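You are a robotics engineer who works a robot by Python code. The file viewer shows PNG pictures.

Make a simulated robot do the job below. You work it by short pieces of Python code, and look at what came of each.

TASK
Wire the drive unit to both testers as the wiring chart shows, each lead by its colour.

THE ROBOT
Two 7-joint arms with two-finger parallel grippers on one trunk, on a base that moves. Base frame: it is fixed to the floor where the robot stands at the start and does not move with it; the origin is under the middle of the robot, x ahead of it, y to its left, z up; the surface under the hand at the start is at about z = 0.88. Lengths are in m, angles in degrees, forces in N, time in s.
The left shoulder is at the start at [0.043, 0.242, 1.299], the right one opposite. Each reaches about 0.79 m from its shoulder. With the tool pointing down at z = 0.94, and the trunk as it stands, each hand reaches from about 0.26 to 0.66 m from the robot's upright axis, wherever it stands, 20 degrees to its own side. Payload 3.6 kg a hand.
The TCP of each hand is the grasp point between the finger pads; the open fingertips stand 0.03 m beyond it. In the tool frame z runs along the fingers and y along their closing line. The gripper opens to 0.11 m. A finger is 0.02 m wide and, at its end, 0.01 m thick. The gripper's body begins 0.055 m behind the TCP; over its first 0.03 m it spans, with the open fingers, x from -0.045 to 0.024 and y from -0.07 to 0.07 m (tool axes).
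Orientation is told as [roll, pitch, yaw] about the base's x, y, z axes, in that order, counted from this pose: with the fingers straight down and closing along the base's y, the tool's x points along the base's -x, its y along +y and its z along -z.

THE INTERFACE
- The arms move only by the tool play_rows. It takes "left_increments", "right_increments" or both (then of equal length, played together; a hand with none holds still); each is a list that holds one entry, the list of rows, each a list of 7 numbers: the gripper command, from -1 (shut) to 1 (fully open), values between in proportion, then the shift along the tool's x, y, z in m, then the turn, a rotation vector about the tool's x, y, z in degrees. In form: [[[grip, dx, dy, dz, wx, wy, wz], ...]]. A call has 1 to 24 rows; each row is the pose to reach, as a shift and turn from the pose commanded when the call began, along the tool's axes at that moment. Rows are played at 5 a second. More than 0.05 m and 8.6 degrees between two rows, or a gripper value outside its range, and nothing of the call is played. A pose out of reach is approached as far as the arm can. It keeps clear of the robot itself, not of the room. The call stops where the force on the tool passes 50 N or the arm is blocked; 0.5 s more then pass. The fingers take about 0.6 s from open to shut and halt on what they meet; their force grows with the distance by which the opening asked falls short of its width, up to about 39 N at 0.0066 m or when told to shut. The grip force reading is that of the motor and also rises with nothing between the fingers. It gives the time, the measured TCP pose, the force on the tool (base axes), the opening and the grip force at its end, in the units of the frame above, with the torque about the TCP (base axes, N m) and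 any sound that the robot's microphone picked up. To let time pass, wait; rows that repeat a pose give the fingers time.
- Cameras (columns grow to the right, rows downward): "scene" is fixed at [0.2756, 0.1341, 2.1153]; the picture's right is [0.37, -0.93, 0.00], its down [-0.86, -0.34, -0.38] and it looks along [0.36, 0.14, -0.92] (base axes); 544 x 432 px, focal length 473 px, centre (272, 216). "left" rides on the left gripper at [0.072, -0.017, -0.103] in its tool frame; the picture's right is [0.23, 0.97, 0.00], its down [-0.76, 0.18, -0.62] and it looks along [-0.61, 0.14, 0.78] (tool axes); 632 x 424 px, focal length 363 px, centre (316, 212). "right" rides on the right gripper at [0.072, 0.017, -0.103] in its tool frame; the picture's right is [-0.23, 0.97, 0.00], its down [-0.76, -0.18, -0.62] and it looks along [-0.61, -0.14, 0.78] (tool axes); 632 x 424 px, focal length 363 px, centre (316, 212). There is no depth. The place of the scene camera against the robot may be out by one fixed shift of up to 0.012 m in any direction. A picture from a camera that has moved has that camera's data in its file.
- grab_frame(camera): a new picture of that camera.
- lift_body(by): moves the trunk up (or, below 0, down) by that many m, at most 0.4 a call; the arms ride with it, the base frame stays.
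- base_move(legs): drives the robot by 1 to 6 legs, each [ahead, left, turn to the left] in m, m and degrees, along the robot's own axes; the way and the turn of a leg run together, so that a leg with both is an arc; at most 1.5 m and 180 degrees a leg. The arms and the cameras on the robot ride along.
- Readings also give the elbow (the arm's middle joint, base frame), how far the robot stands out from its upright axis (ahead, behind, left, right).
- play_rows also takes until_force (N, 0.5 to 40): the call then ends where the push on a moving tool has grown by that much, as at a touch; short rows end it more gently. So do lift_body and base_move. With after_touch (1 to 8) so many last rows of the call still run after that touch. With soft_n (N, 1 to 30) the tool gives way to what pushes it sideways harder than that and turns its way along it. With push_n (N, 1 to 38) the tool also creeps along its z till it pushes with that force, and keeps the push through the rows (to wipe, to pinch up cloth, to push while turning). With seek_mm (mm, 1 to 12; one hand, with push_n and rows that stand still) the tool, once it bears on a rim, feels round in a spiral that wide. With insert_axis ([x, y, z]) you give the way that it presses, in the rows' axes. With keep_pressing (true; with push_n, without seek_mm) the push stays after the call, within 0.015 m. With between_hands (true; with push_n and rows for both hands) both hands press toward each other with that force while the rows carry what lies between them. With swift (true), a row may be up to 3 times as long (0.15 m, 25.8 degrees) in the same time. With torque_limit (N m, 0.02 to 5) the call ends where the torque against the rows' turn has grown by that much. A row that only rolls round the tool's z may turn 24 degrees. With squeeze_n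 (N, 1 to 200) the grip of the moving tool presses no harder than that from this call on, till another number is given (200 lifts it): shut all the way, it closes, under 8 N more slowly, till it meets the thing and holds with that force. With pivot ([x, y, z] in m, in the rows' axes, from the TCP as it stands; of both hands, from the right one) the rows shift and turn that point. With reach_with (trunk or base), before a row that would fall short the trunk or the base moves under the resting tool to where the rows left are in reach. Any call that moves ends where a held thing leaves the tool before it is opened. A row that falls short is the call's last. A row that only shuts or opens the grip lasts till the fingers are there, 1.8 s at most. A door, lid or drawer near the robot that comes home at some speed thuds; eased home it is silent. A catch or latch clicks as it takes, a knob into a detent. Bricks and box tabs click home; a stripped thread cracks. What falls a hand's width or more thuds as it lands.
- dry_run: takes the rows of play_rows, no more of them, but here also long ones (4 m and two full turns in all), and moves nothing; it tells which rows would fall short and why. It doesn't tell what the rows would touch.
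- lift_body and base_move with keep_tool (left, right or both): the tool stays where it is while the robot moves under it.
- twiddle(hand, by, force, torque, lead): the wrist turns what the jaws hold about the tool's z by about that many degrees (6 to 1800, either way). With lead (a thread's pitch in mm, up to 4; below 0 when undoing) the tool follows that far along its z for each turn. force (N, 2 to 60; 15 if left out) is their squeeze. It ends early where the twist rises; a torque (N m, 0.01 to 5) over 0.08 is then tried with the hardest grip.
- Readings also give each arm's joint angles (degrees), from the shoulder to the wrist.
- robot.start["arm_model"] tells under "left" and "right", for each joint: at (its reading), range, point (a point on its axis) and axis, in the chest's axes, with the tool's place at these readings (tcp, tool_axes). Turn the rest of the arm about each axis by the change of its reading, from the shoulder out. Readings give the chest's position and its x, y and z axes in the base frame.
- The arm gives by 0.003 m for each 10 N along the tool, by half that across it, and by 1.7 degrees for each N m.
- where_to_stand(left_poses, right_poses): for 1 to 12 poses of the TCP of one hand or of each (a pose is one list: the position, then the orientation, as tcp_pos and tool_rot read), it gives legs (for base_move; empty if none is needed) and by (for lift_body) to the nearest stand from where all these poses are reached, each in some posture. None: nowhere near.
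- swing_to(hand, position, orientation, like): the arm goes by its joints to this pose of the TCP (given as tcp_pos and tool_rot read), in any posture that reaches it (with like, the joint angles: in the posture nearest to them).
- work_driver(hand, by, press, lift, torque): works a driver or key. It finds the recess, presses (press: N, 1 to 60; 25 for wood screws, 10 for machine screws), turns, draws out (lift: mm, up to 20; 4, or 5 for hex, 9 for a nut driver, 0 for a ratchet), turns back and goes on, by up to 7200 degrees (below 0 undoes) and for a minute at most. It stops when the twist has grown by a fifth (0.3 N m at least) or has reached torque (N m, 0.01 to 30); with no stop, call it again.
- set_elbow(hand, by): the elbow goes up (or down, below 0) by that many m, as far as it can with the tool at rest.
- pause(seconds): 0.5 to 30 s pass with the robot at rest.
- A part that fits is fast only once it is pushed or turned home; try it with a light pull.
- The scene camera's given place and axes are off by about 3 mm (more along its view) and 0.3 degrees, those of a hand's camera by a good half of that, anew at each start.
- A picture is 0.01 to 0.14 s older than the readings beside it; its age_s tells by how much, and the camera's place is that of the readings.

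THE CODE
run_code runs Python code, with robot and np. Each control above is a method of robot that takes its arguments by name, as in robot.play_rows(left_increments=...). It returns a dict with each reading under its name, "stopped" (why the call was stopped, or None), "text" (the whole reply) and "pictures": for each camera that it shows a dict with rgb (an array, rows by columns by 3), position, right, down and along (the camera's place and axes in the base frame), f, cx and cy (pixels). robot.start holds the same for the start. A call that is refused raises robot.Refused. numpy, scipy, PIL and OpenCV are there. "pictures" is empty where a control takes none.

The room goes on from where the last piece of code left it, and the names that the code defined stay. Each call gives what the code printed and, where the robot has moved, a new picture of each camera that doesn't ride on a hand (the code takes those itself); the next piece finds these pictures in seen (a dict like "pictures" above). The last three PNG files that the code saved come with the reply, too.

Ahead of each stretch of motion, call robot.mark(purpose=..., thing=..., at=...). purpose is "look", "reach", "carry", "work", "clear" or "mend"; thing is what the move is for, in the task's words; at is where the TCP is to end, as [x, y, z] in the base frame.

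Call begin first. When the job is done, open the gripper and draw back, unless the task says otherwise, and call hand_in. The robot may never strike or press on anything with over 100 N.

Request:
begin()

```text
The code runs in /workdir/runs/start0.
time_s: 0.0
left_tcp_pos: [0.3788, 0.4486, 1.3195]
left_tool_rot: [0.0, 0.0, 0.0]
left_ft_force: [0.5, 0.2, -0.7]
left_wrist_torque: [0.0, 0.03, 0.01]
left_gripper_width: 0.1101
left_grasp_force: 0.0
left_joint angles: [161.3, 68.1, -136.0, 95.7, 163.9, -135.6, 72.3]
left_elbow: [0.1154, 0.5234, 1.417]
right_tcp_pos: [0.4734, 0.0145, 1.3338]
right_tool_rot: [0.0, 0.0, 0.0]
right_ft_force: [-0.1, 1.1, 0.2]
right_wrist_torque: [0.01, -0.03, 0.0]
right_gripper_width: 0.1099
right_grasp_force: 0.3
right_joint angles: [129.3, -0.3, -104.9, 59.7, -92.4, 118.8, -162.8]
right_elbow: [0.3, -0.2112, 1.477]
trunk travel left (down, up): [-0.414, 0.349]
robot x, y, heading: [0.0012, 0.0013, -0.1]
stands out: [0.53, 0.271, 0.594, 0.3]
chest position: [0.0245, 0.0, 1.3]
chest axes: [[0.9979, 0.0, -0.0653], [0.0, 1.0, -0.0002], [0.0653, 0.0002, 0.9979]]
at 0 s; pictures: scene
```

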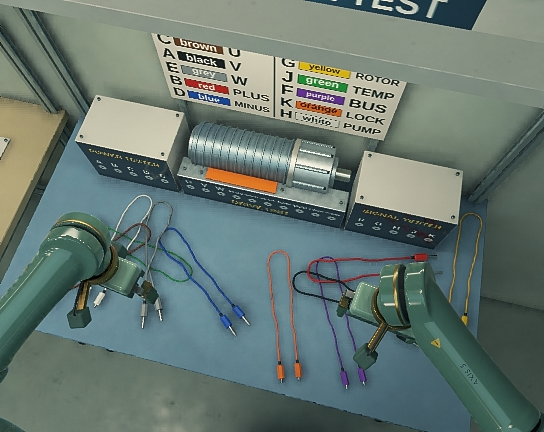

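```python
from PIL import Image
import os
print(os.getcwd())
print(robot.start.keys())
def save(p,name,scale=1):
    im=Image.fromarray(p['rgb'])
    if scale!=1: im=im.resize((int(im.width*scale),int(im.height*scale)),Image.LANCZOS)
    im.save(name)
P={}
for c in ['scene','left','right']:
    r=robot.grab_frame(camera=c)
    p=r['pictures'][c]; P[c]=p
    print(c,{k:v for k,v in p.items() if k!='rgb'})
save(P['scene'],'s.png',3)
save(P['left'],'l.png',2)
save(P['right'],'r.png',2)
print(robot.start['arm_model'])
print([m for m in dir(robot) if not m.startswith('_')])
```

```text
/workdir/runs/start0
dict_keys(['stopped', 'text', 'time_s', 'left_tcp_pos', 'left_tool_rot', 'left_ft_force', 'left_wrist_torque', 'left_gripper_width', 'left_grasp_force', 'left_joint angles', 'left_elbow', 'right_tcp_pos', 'right_tool_rot', 'right_ft_force', 'right_wrist_torque', 'right_gripper_width', 'right_grasp_force', 'right_joint angles', 'right_elbow', 'trunk travel left (down, up)', 'robot x, y, heading', 'stands out', 'chest position', 'chest axes', 'pictures', 'arm_model'])
scene {'position': array([0.2756, 0.1341, 2.1153]), 'right': array([ 0.3693, -0.9293,  0.    ]), 'down': array([-0.8579, -0.3409, -0.3845]), 'along': array([ 0.3573,  0.142 , -0.9231]), 'f': 473.0, 'cx': 272.0, 'cy': 216.0, 'age_s': 0.042}
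left {'position': array([0.3058, 0.4327, 1.4237]), 'right': array([-2.283e-01,  9.736e-01, -6.000e-04]), 'down': array([0.7615, 0.179 , 0.6231]), 'along': array([ 0.6067,  0.1417, -0.7822]), 'f': 362.8, 'cx': 316.0, 'cy': 212.0, 'age_s': 0.026}
right {'position': array([0.4021, 0.0312, 1.4373]), 'right': array([2.273e-01, 9.739e-01, 8.000e-04]), 'down': array([ 0.762 , -0.1784,  0.6226]), 'along': array([ 0.6065, -0.1409, -0.7825]), 'f': 362.8, 'cx': 316.0, 'cy': 212.0, 'age_s': 0.048}
{'left': {'at': [161.32, 68.08, -136.0, 95.67, 163.86, -135.63, 72.27], 'range': [[-66.0, 170.0], [-23.0, 147.0], [-147.0, 147.0], [2.0, 144.0], [-164.0, 164.0], [-164.0, 164.0], [-172.0, 172.0]], 'point': [[0.0194, 0.1734, 0.0003], [0.0194, 0.2414, 0.0003], [0.0306, 0.3282, 0.0334], [0.0826, 0.5233, 0.1218], [0.1689, 0.5172, 0.1648], [0.3396, 0.4487, 0.2321], [0.3432, 0.4487, 0.1772]], 'axis': [[0.0, -1.0, -0.0002], [-0.9475, -0.0001, 0.3199], [-0.1194, -0.9276, -0.3539], [0.4447, 0.2687, -0.8544], [-0.8715, 0.3498, -0.3436], [-0.8555, -0.2646, 0.445], [-0.0655, -0.0002, 0.9979]], 'slides': [False, False, False, False, False, False, False], 'tcp': [0.352, 0.4487, 0.0425], 'tool_axes': [[-0.9979, -0.0009, -0.0655], [-0.0009, 1.0, 0.0001], [0.0655, 0.0002, -0.9979]]}, 'right': {'at': [129.29, -0.26, -104.87, 59.71, -92.4, 118.76, -162.85], 'range': [[-66.0, 170.0], [-23.0, 147.0], [-147.0, 147.0], [2.0, 144.0], [-164.0, 164.0], [-164.0, 164.0], [-172.0, 172.0]], 'point': [[0.0194, -0.174, 0.0002], [0.0194, -0.242, 0.0002], [0.0918, -0.2416, 0.0595], [0.2655, -0.2124, 0.192], [0.3312, -0.1494, 0.2244], [0.4346, 0.0145, 0.2529], [0.4381, 0.0145, 0.1981]], 'axis': [[0.0, -1.0, -0.0002], [0.6336, 0.0002, -0.7736], [0.7736, 0.0044, 0.6336], [-0.6133, 0.2564, 0.7471], [0.5276, 0.8368, 0.1459], [-0.2224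, 0.8277, -0.5152], [0.0652, 0.0007, -0.9979]], 'slides': [False, False, False, False, False, False, False], 'tcp': [0.4469, 0.0146, 0.0633], 'tool_axes': [[-0.9979, -0.0001, -0.0652], [-0.0002, 1.0, 0.0007], [0.0652, 0.0007, -0.9979]]}}
['Refused', 'start']
at 0 s; pictures: s.png, l.png, r.png
```

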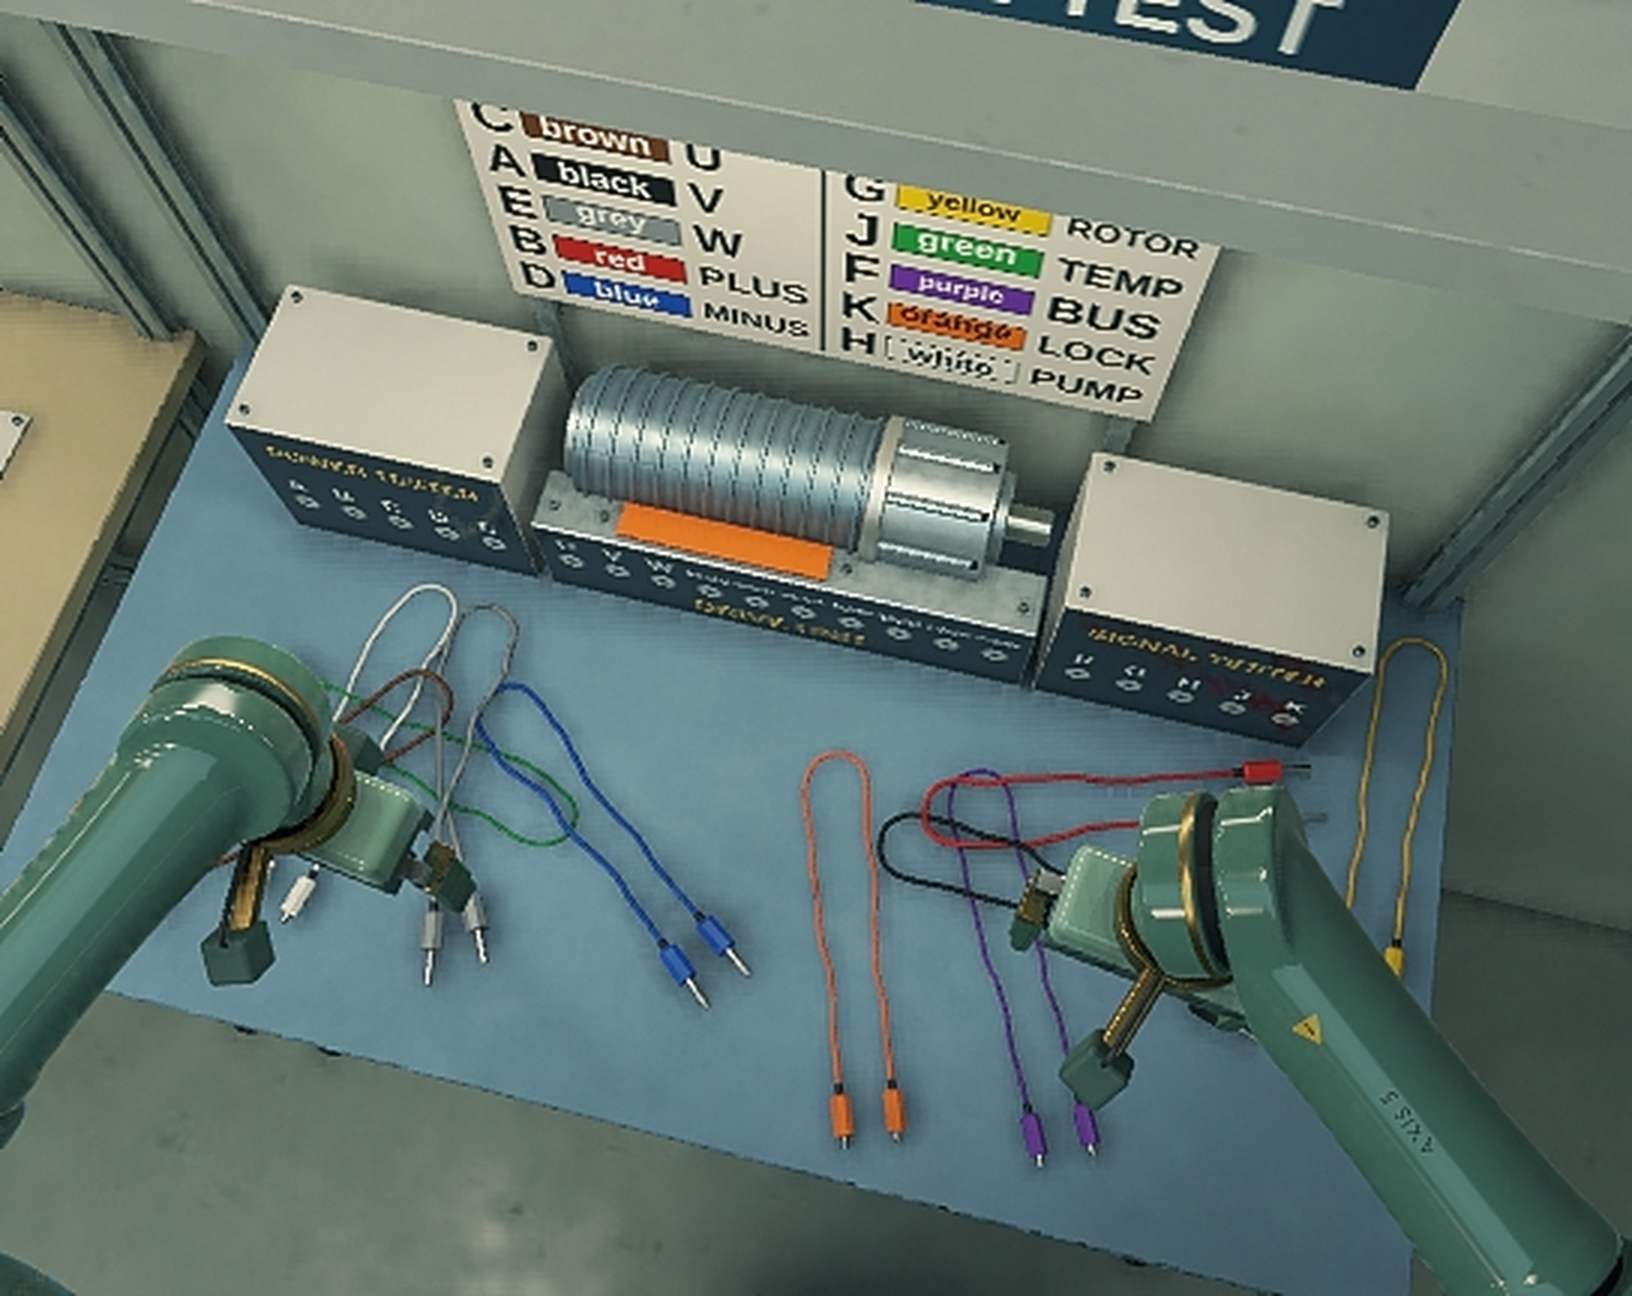

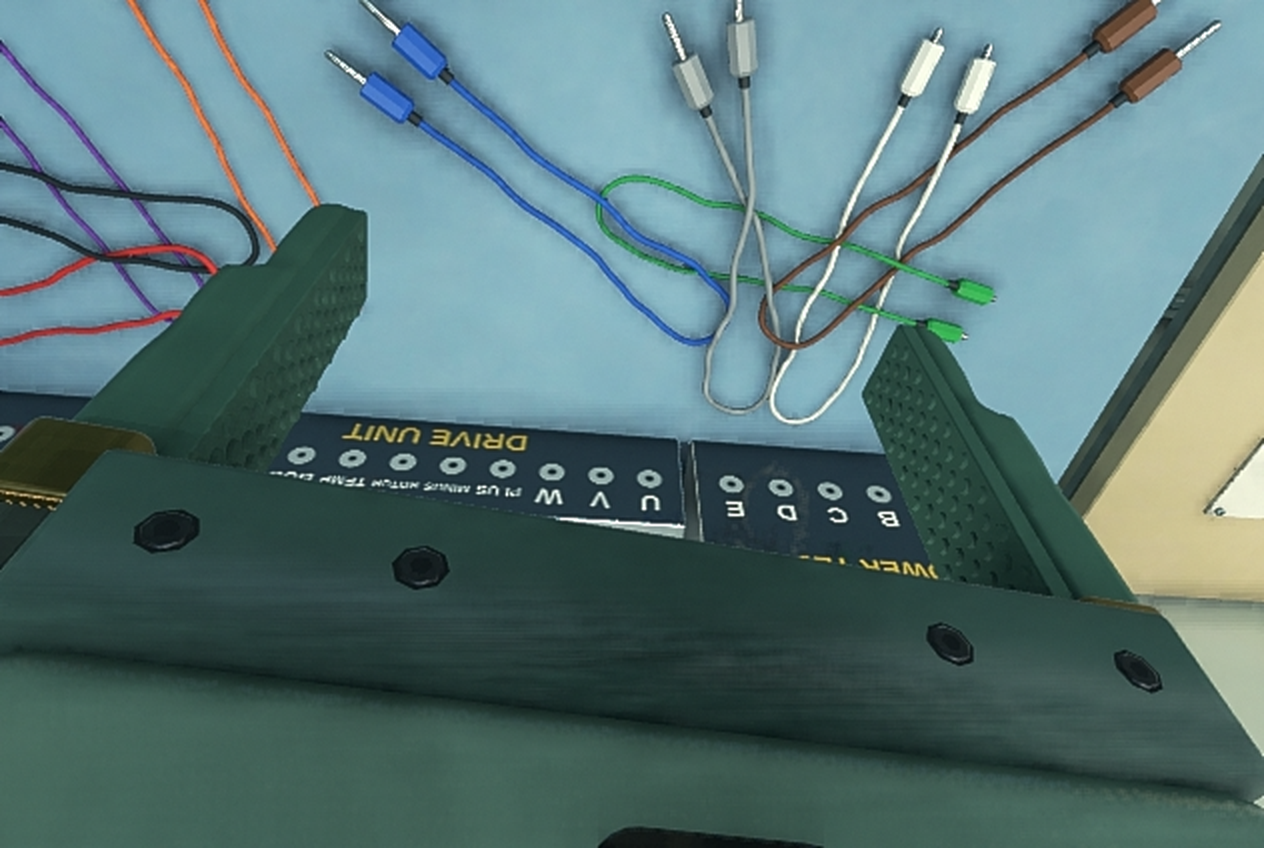

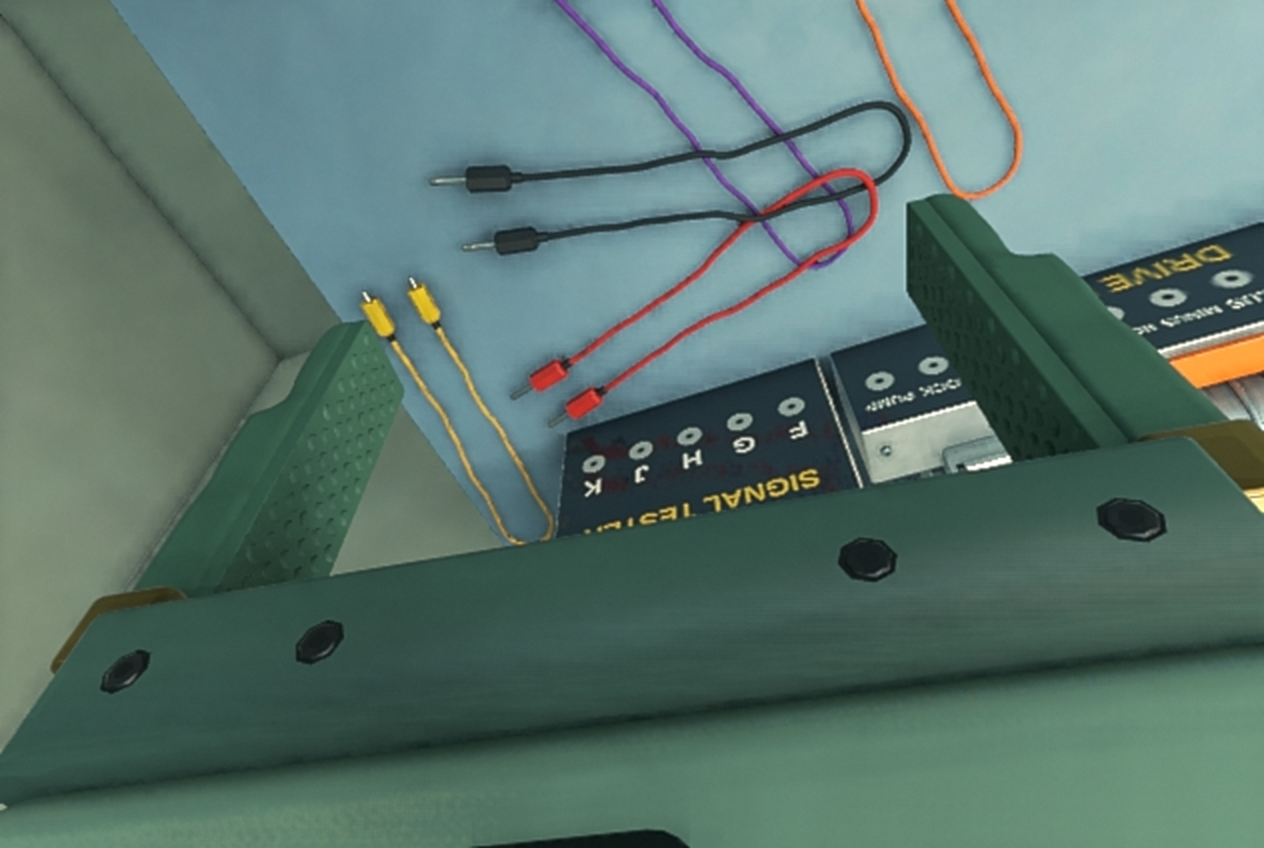

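```python
import cv2
from scipy.spatial.transform import Rotation as Rot
np.set_printoptions(precision=4,suppress=True,linewidth=160)
def ray(p,u,v):
    d=np.array(p['along'])+np.array(p['right'])*(u-p['cx'])/p['f']+np.array(p['down'])*(v-p['cy'])/p['f']
    return np.array(p['position']),d/np.linalg.norm(d)
def proj(p,X):
    d=np.array(X)-p['position']
    z=d@p['along']
    return np.array([p['cx']+p['f']*(d@p['right'])/z,p['cy']+p['f']*(d@p['down'])/z]).T
def onz(p,u,v,z):
    o,d=ray(p,u,v); return o+d*(z-o[2])/d[2]
def onplane(p,u,v,p0,n):
    o,d=ray(p,u,v); return o+d*((np.array(p0)-o)@n)/(d@n)
def tri(obs):
    A=np.zeros((3,3));b=np.zeros(3)
    for p,u,v in obs:
        o,d=ray(p,u,v);M=np.eye(3)-np.outer(d,d);A+=M;b+=M@o
    X=np.linalg.solve(A,b)
    return X,[np.round(proj(p,X)-[u,v],1) for p,u,v in obs]
def crop(p,u0,v0,u1,v1,s,name,grid=10,flip=False):
    im=Image.fromarray(p['rgb']).crop((u0,v0,u1,v1)).resize(((u1-u0)*s,(v1-v0)*s),Image.BICUBIC)
    a=np.array(im)
    if grid:
        for u in range((u0//grid+1)*grid,u1,grid):
            x=int((u-u0+0.5)*s); cv2.line(a,(x,0),(x,8),(255,255,0),1); 
            if u%(2*grid)==0: cv2.putText(a,str(u),(x-12,20),0,0.4,(255,255,0),1)
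        for v in range((v0//grid+1)*grid,v1,grid):
            y=int((v-v0+0.5)*s); cv2.line(a,(0,y),(8,y),(255,255,0),1); cv2.putText(a,str(v),(10,y+4),0,0.4,(255,255,0),1)
    if flip: a=a[::-1,::-1]
    Image.fromarray(a).save(name)
S,L,R=P['scene'],P['left'],P['right']
f3=lambda u,v:(S,u/3-.33,v/3-.33); fl=lambda u,v:(L,u/2-.25,v/2-.25); fr=lambda u,v:(R,u/2-.25,v/2-.25)
for n,o in {'U':[f3(571,560),fl(648,478)],'V':[f3(617,571),fl(600,475)],'W':[f3(662,581),fl(551,471)],'E':[f3(492,542),fl(731,484)],'B':[f3(353,511),fl(879,493)],
 'F':[f3(1078,672),fr(791,406)],'K':[f3(1286,719),fr(593,464)],'PUMP':[f3(994,655),fr(879,381)],
 'blue1':[f3(714,935),fl(386,97)],'blue2':[f3(676,964),fl(419,51)],'grey':[f3(431,930),fl(741,45)],'white':[f3(300,896),fl(922,68)],'red':[f3(1261,770),fr(583,403)]}.items():
    print(n,*tri(o))
crop(S,140,10,420,150,5,'a.png',0)
crop(S,70,130,270,230,7,'b.png',0)
crop(S,260,170,470,260,7,'c.png',0)
```

```text
U [0.7188 0.546  0.9638] [array([1. , 0.9]), array([1.7, 1.2])]
V [0.7242 0.5039 0.9641] [array([0.7, 0.7]), array([1.1, 0.9])]
W [0.73   0.4622 0.9637] [array([0.7, 0.8]), array([1.2, 1.1])]
E [0.7092 0.6192 0.9637] [array([1.5, 0.9]), array([2.4, 1.3])]
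B [0.6953 0.7557 0.9552] [array([2. , 0.5]), array([3.1, 0.7])]
F [0.8013 0.0848 0.9332] [array([ 2.2, -0.1]), array([ 2.9, -1.8])]
K [ 0.8142 -0.0955  0.9526] [array([1.8, 0.9]), array([ 2.8, -0.2])]
PUMP [0.7914 0.1602 0.9315] [array([ 2.4, -0.6]), array([ 3.1, -2.7])]
blue1 [0.4662 0.3034 0.917 ] [array([-0. , -0.8]), array([-0.5, -1.7])]
blue2 [0.4326 0.3233 0.918 ] [array([ 0.1, -1. ]), array([-0.5, -2.3])]
grey [0.3774 0.5131 0.9603] [array([-0. , -0.6]), array([-0.2, -1.4])]
white [0.3533 0.5812 1.0615] [array([0.4, 0.4]), array([1. , 0.8])]
red [ 0.7803 -0.0969  0.9057] [array([2.1, 1.2]), array([ 3.3, -0.2])]
at 0 s; pictures: a.png, b.png, c.png
```

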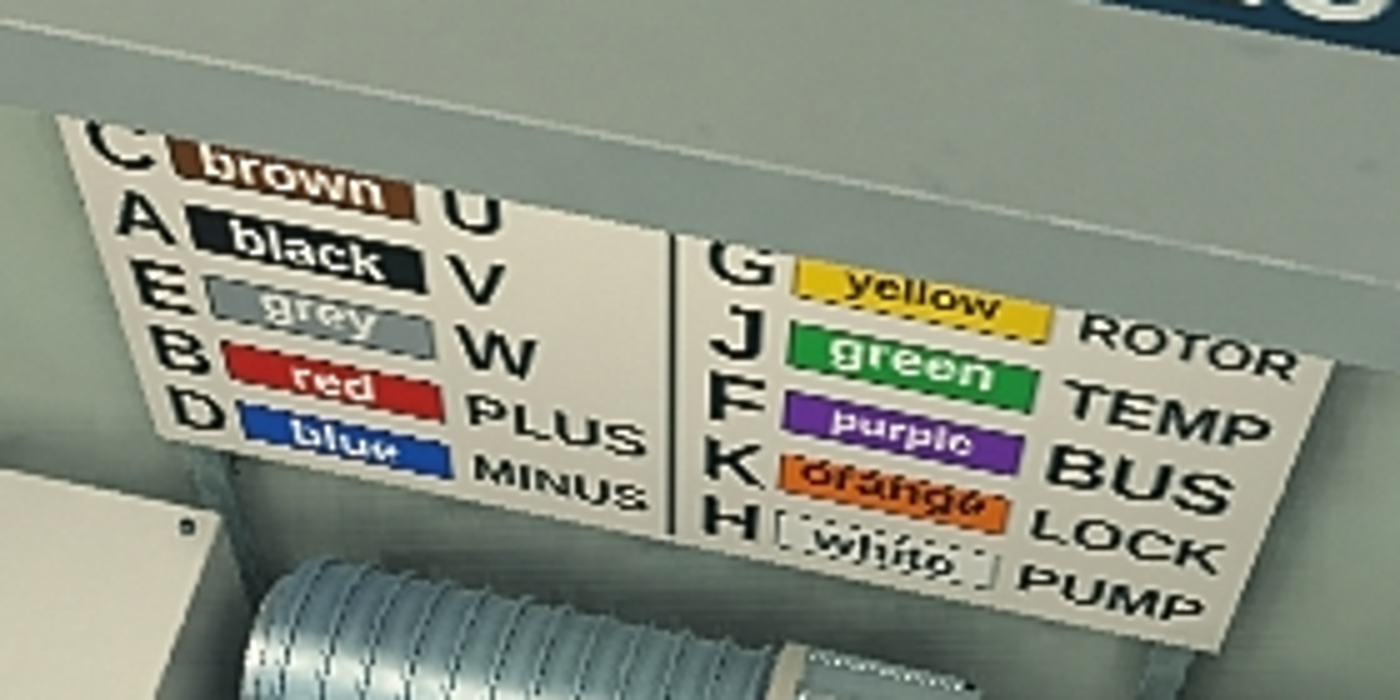

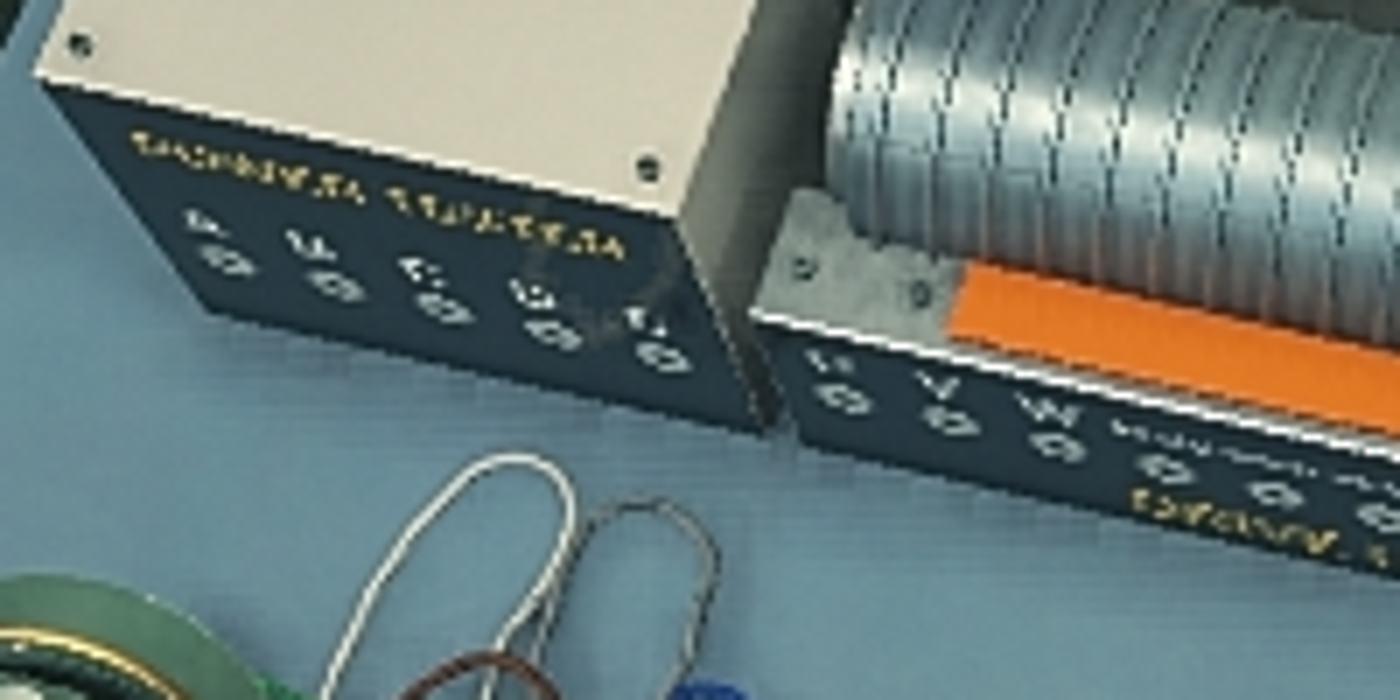

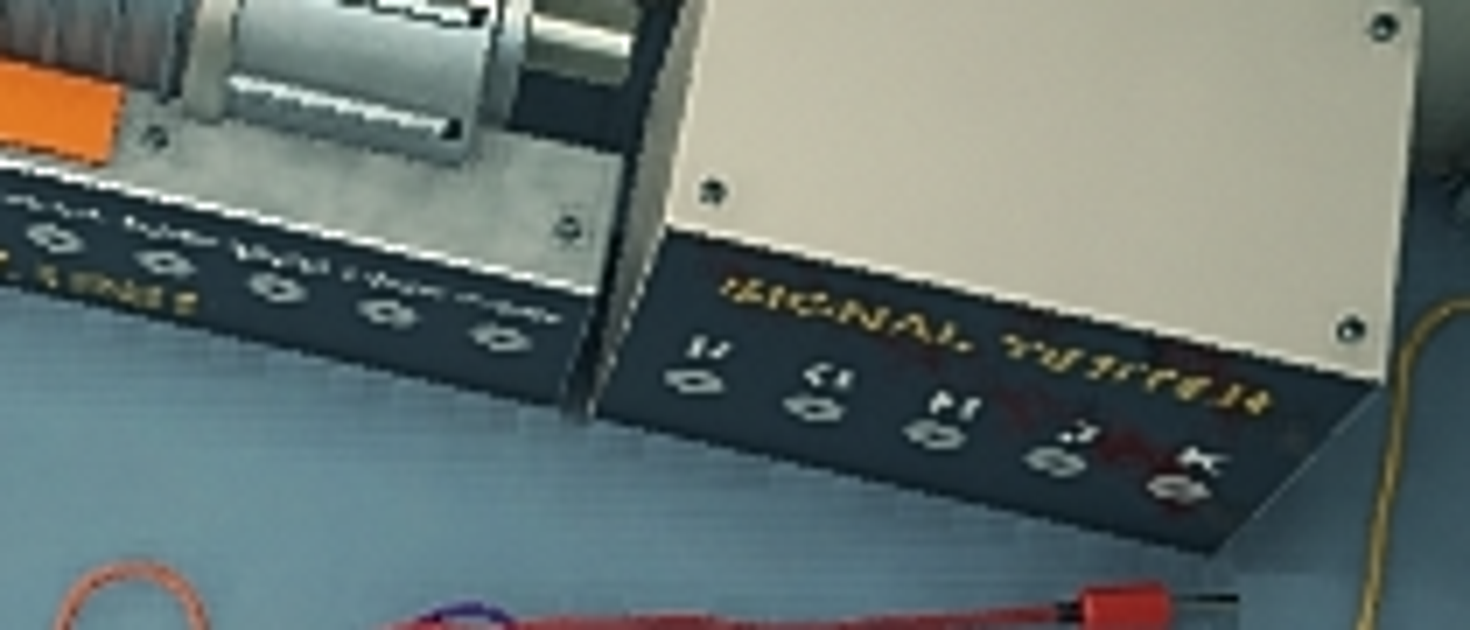

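```python
from scipy.optimize import least_squares
def ringc(p,u,v,r):
    g=p['rgb'].astype(float).mean(2)
    for it in range(4):
        u0,v0=int(round(u-.5)),int(round(v-.5)); n=int(np.ceil(max(r)))+1
        sub=g[v0-n:v0+n+1,u0-n:u0+n+1]
        vv,uu=np.mgrid[v0-n:v0+n+1,u0-n:u0+n+1]+.5
        m=((uu-u)/r[0])**2+((vv-v)/r[1])**2<1
        lo=np.percentile(sub,25);hi=sub[m].max()
        w=np.clip((sub-lo)/(hi-lo)-.2,0,.5)*m
        u=(w*uu).sum()/w.sum();v=(w*vv).sum()/w.sum()
    return np.array([u,v])
names=['A','B','C','D','E','U','V','W','PLUS','MINUS','ROTOR','TEMP','BUS','LOCK','PUMP','F','G','H','J','K']
s0=dict(zip(names,[(307,501),(353,511),(399,521),(445,532),(492,542),(571,560),(617,571),(662,581),(709,591),(756,602),(803,612),(850,623),(898,633),(946,644),(994,655),(1078,672),(1130,684),(1181,696),(1233,707),(1286,719)]))
l0={'B':(879,493),'C':(830,491),'D':(781,488),'E':(731,484),'U':(648,478),'V':(600,475),'W':(551,471),'PLUS':(502,468),'MINUS':(452,465),'ROTOR':(402,461),'TEMP':(352,458),'BUS':(301,455)}
r0={'K':(593,464),'J':(641,450),'H':(689,436),'G':(740,421),'F':(791,406),'PUMP':(879,381),'LOCK':(933,365),'MINUS':(1167,297),'PLUS':(1231,278)}
so={k:ringc(S,v[0]/3,v[1]/3,(5.5,3.2)) for k,v in s0.items()}
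lo={k:ringc(L,v[0]/2,v[1]/2,(8,6)) for k,v in l0.items()}
ro={k:ringc(R,v[0]/2,v[1]/2,(9,6.5)) for k,v in r0.items()}
for k in ['PLUS','MINUS']: print(k,tri([(L,*lo[k]),(R,*ro[k])]))
def camadj(p,x):
    q=dict(p);Rm=Rot.from_rotvec(np.radians(x[3:6])).as_matrix()
    q['position']=p['position']+x[:3]
    for k in ['right','down','along']: q[k]=Rm@p[k]
    return q
def sockmodel(x):
    out={}
    for i,(a,b) in enumerate([(0,5),(5,15),(15,20)]):
        cx,cy,cz,yaw,pitch=x[5*i:5*i+5]
        t=np.array([np.sin(yaw),-np.cos(yaw),0])
        for j,n in enumerate(names[a:b]): out[n]=np.array([cx,cy,cz])+t*pitch*(j-(b-a-1)/2)
    return out
def res(x):
    sm=sockmodel(x); r=[]
    for p,o,xx in [(S,so,x[15:21]),(L,lo,x[21:27]),(R,ro,x[27:33])]:
        q=camadj(p,xx)
        for k,v in o.items(): r+=list((proj(q,sm[k])-v)/.25)
    r+=list(x[15:18]/.007)+list(x[18:21]/.25)
    for a in (21,27): r+=list(x[a:a+3]/.0015)+list(x[a+3:a+6]/.2)
    return np.array(r)
x0=np.r_[[.7,.71,.95,.13,.045],[.755,.36,.95,.13,.042],[.8,0,.95,.13,.045],np.zeros(18)]
o=least_squares(res,x0); print(o.x[:15].reshape(3,5),o.x[15:].reshape(3,6),np.std(o.fun))
print(np.sqrt(np.diag(np.linalg.inv(o.jac.T@o.jac)))[:15].reshape(3,5))
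SM=sockmodel(o.x)
for k in names: print(k,SM[k])
S2,L2,R2=camadj(S,o.x[15:21]),camadj(L,o.x[21:27]),camadj(R,o.x[27:33])
crop(L,140,0,400,100,6,'a.png')
crop(L,420,0,632,190,6,'b.png')
crop(R,160,60,330,230,7,'c.png')
```

```text
PLUS (array([0.7586, 0.4189, 0.9368]), [array([-0. , -0.9]), array([0.5, 0.9])])
MINUS (array([0.7649, 0.3749, 0.9369]), [array([-0. , -0.9]), array([0.5, 1. ])])
[[ 0.7159  0.7157  0.9377  0.1373  0.0461]
 [ 0.7661  0.3529  0.9379  0.1374  0.0442]
 [ 0.8163 -0.0108  0.9379  0.1388  0.0463]] [[ 0.0045 -0.0052  0.0022 -0.0863 -0.1378 -0.1442]
 [-0.0005 -0.0002 -0.0003 -0.002   0.1237 -0.0711]
 [ 0.0003  0.0004  0.0002  0.0083 -0.0809  0.093 ]] 0.3115689635172671
[[0.0034 0.004  0.0044 0.0047 0.0004]
 [0.0032 0.0019 0.0039 0.0028 0.0003]
 [0.0039 0.0024 0.0044 0.0041 0.0004]]
A [0.7033 0.8069 0.9377]
B [0.7096 0.7613 0.9377]
C [0.7159 0.7157 0.9377]
D [0.7222 0.6701 0.9377]
E [0.7285 0.6244 0.9377]
U [0.7388 0.5499 0.9379]
V [0.7449 0.5061 0.9379]
W [0.7509 0.4623 0.9379]
PLUS [0.757  0.4185 0.9379]
MINUS [0.763  0.3748 0.9379]
ROTOR [0.7691 0.331  0.9379]
TEMP [0.7752 0.2872 0.9379]
BUS [0.7812 0.2434 0.9379]
LOCK [0.7873 0.1996 0.9379]
PUMP [0.7933 0.1558 0.9379]
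F [0.8035 0.0809 0.9379]
G [0.8099 0.035  0.9379]
H [ 0.8163 -0.0108  0.9379]
J [ 0.8227 -0.0567  0.9379]
K [ 0.8292 -0.1026  0.9379]
at 0 s; pictures: a.png, b.png, c.png
```

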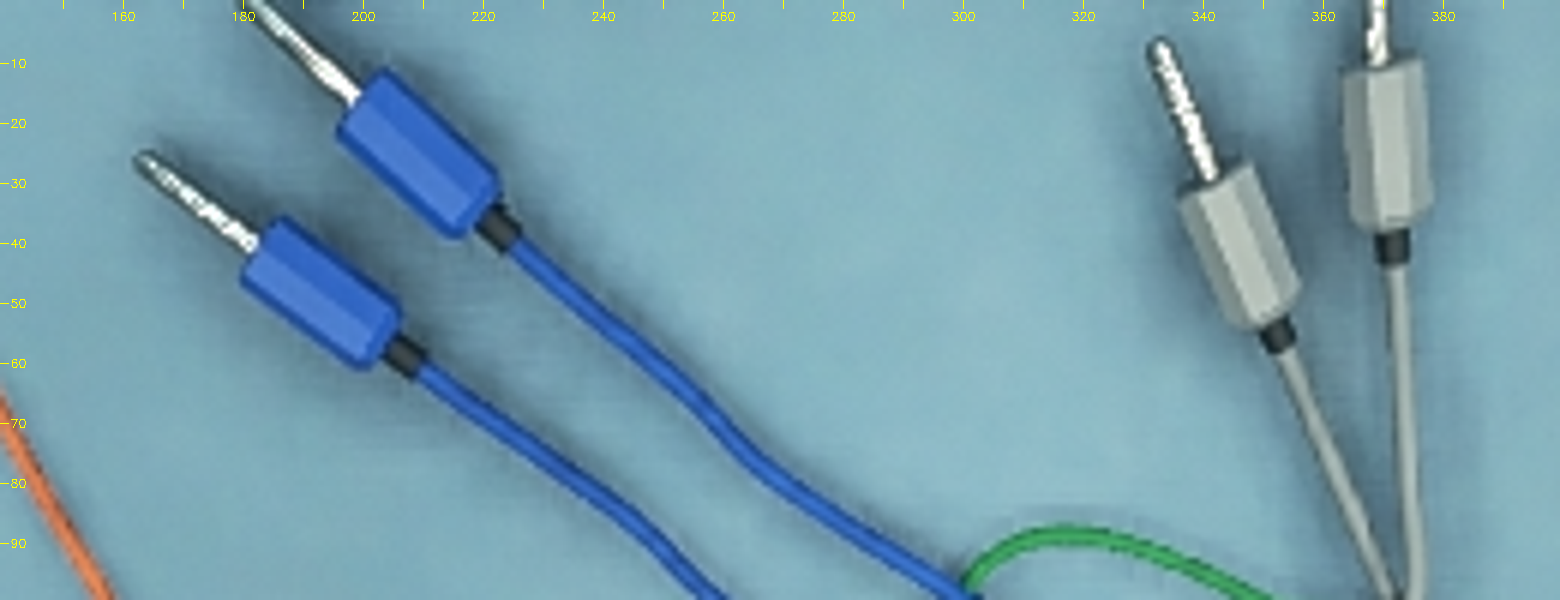

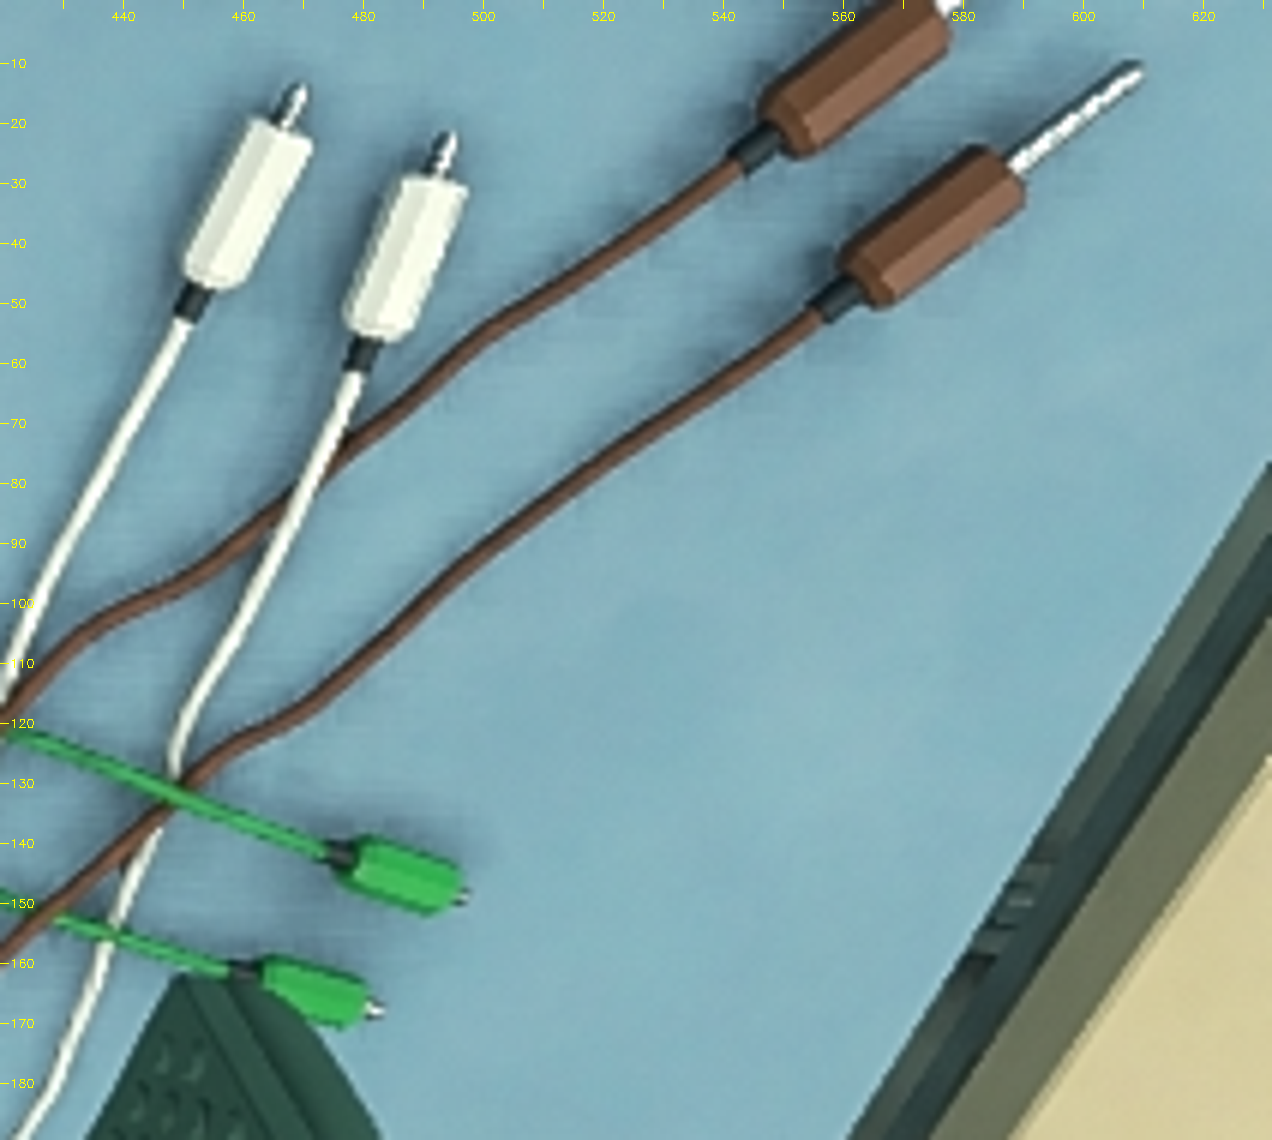

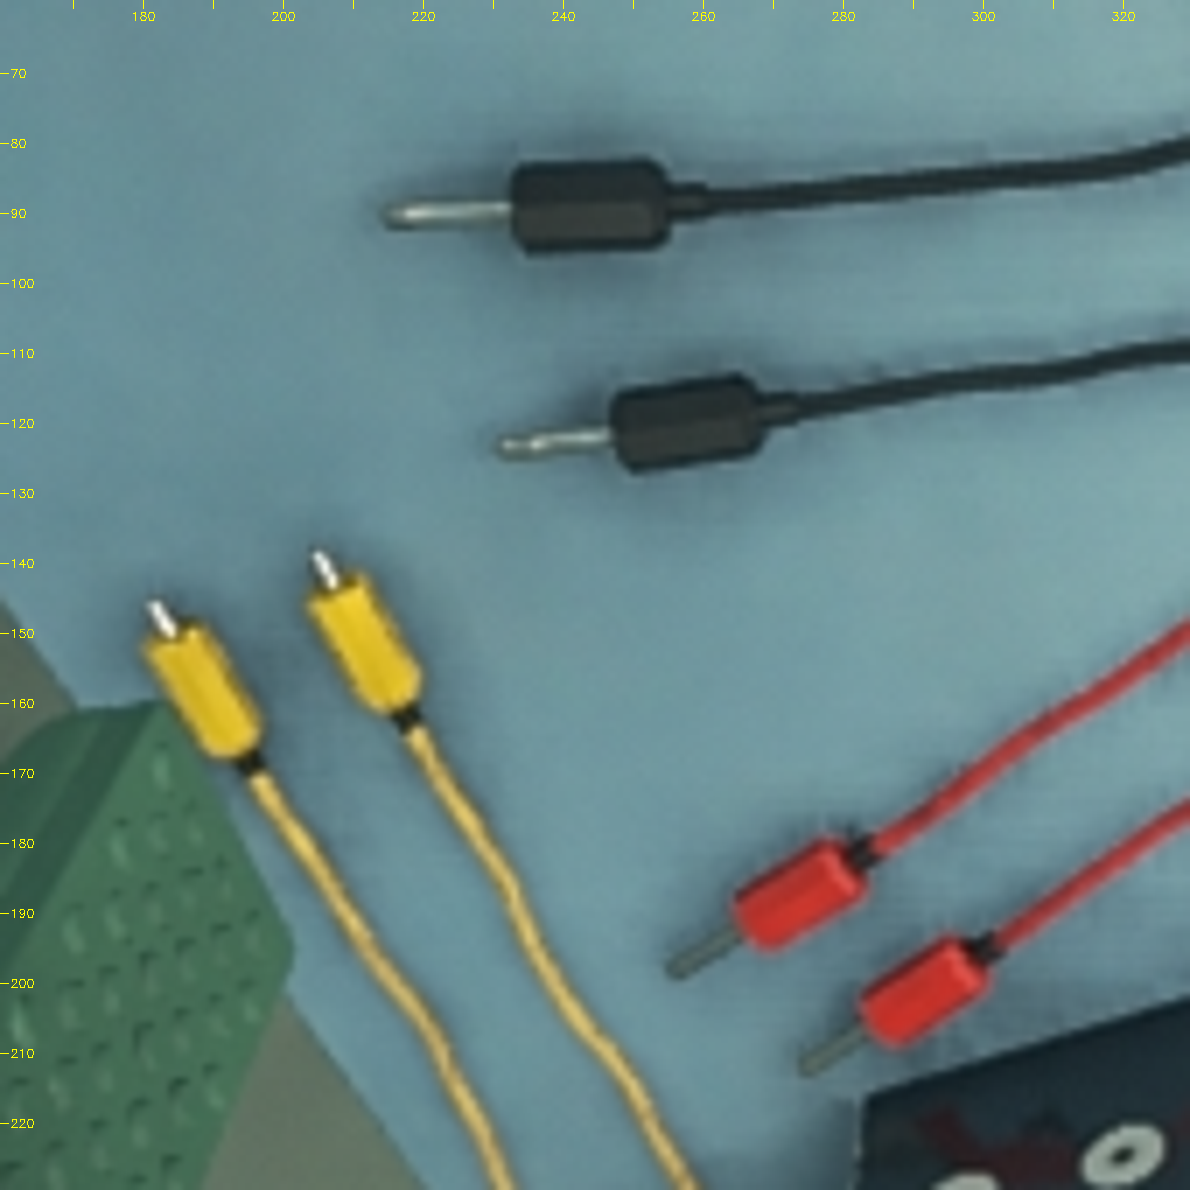

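```python
YAW=0.1375
Nn=np.array([np.cos(YAW),np.sin(YAW),0]);Tt=np.array([-np.sin(YAW),np.cos(YAW),0]);Zz=np.array([0,0,1.])
C0=np.array([0.7661,0.3529,0])
def b2w(n,t,z): return C0+Nn*n+Tt*t+Zz*z
def w2b(X): X=np.array(X)-C0; return np.array([X@Nn,X@Tt,X[...,2]]).T
for k in names: print(k,w2b(SM[k]))
for n,ob in {'blue1':[(S2,714/3,935/3),(L2,193.4,48.8)],'blue2':[(S2,676/3,964/3),(L2,209.6,25.6)],'red':[(S2,1261/3,770/3),(R2,292.2,201.7)],'orangeloop':[(S2,836/3,754/3),(R2,977/2,196/2)]}.items(): print(n,*tri(ob))
for nm,p,u,v in [('drive bl',L2,679/2,438/2),('pt br',L2,693/2,441/2),('sig bl',R2,815/2,358/2),('sig br',R2,566/2,433/2),('S sig br',S2,1302/3,745/3),('S pt bl',S2,299/3,522/3),('S pt top',S2,228/3,421/3),('S pt top',S2,502/3,483/3),('S dr top',S2,532/3,525/3),('S dr top',S2,1036/3,633/3),('S sig top',S2,1066/3,608/3),('S sig top',S2,1375/3,674/3)]:
    print(nm,w2b(onplane(p,u,v,C0,Nn)))
def topview(p,z=0.883,n0=-0.55,n1=0.2,t0=-0.7,t1=0.7,res=0.001):
    nn,tt=np.meshgrid(np.arange(n1,n0,-res),np.arange(t1,t0,-res),indexing='ij')
    X=C0+nn[...,None]*Nn+tt[...,None]*Tt+z*Zz
    uv=proj(p,X.reshape(-1,3)).reshape(*nn.shape,2).astype(np.float32)-.5
    a=cv2.remap(p['rgb'],uv[...,0],uv[...,1],cv2.INTER_CUBIC)
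    for n in np.arange(np.ceil(n0*10)/10,n1,.1):
        y=int((n1-n)/res);cv2.line(a,(0,y),(12,y),(255,255,0),1);cv2.putText(a,'%.1f'%n,(14,y+4),0,.45,(255,255,0),1)
    for t in np.arange(np.ceil(t0*10)/10,t1,.1):
        x=int((t1-t)/res);cv2.line(a,(x,0),(x,12),(255,255,0),1);cv2.putText(a,'%.1f'%t,(x-12,26),0,.45,(255,255,0),1)
    for n in np.arange(np.ceil(n0*10)/10,n1,.1):
        for t in np.arange(np.ceil(t0*10)/10,t1,.1): cv2.circle(a,(int((t1-t)/res),int((n1-n)/res)),1,(255,255,0),-1)
    return a
Image.fromarray(topview(S2)).save('a.png');Image.fromarray(topview(L2)).save('b.png');Image.fromarray(topview(R2)).save('c.png')
print(w2b([0,0,0]))
```

```text
A [-0.      0.4584  0.9377]
B [-0.      0.4123  0.9377]
C [-0.      0.3662  0.9377]
D [-0.      0.3202  0.9377]
E [-0.      0.2741  0.9377]
U [-0.      0.1989  0.9379]
V [-0.      0.1547  0.9379]
W [-0.      0.1105  0.9379]
PLUS [-0.      0.0663  0.9379]
MINUS [-0.      0.0221  0.9379]
ROTOR [-0.     -0.0221  0.9379]
TEMP [-0.     -0.0663  0.9379]
BUS [-0.     -0.1106  0.9379]
LOCK [-0.0001 -0.1548  0.9379]
PUMP [-0.0001 -0.199   0.9379]
F [-0.0002 -0.2746  0.9379]
G [-0.0002 -0.3209  0.9379]
H [-0.0001 -0.3672  0.9379]
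J [-0.     -0.4135  0.9379]
K [ 0.     -0.4598  0.9379]
blue1 [0.4759 0.298  0.8895] [array([-0. ,  0.2]), array([0.1, 0.4])]
blue2 [0.441  0.3185 0.8902] [array([-0. ,  0.2]), array([0.1, 0.4])]
red [ 0.7987 -0.1057  0.8831] [array([0.1, 0.1]), array([0.2, 0. ])]
orangeloop [0.6854 0.262  0.8485] [array([ 1.1, -0.9]), array([ 1.3, -2.5])]
drive bl [0.     0.229  0.8759]
pt br [-0.      0.2426  0.879 ]
sig bl [-0.     -0.2422  0.8789]
sig br [ 0.     -0.4926  0.8782]
S sig br [ 0.     -0.4905  0.889 ]
S pt bl [0.     0.4862 0.8846]
S pt top [-0.     0.485  1.07 ]
S pt top [0.     0.2393 1.066 ]
S dr top [0.     0.2262 0.9959]
S dr top [-0.     -0.2273  1.0027]
S sig top [ 0.     -0.2432  1.063 ]
S sig top [-0.     -0.4925  1.0659]
[-0.8072 -0.2446  0.    ]
at 0 s; pictures: a.png, b.png, c.png
```

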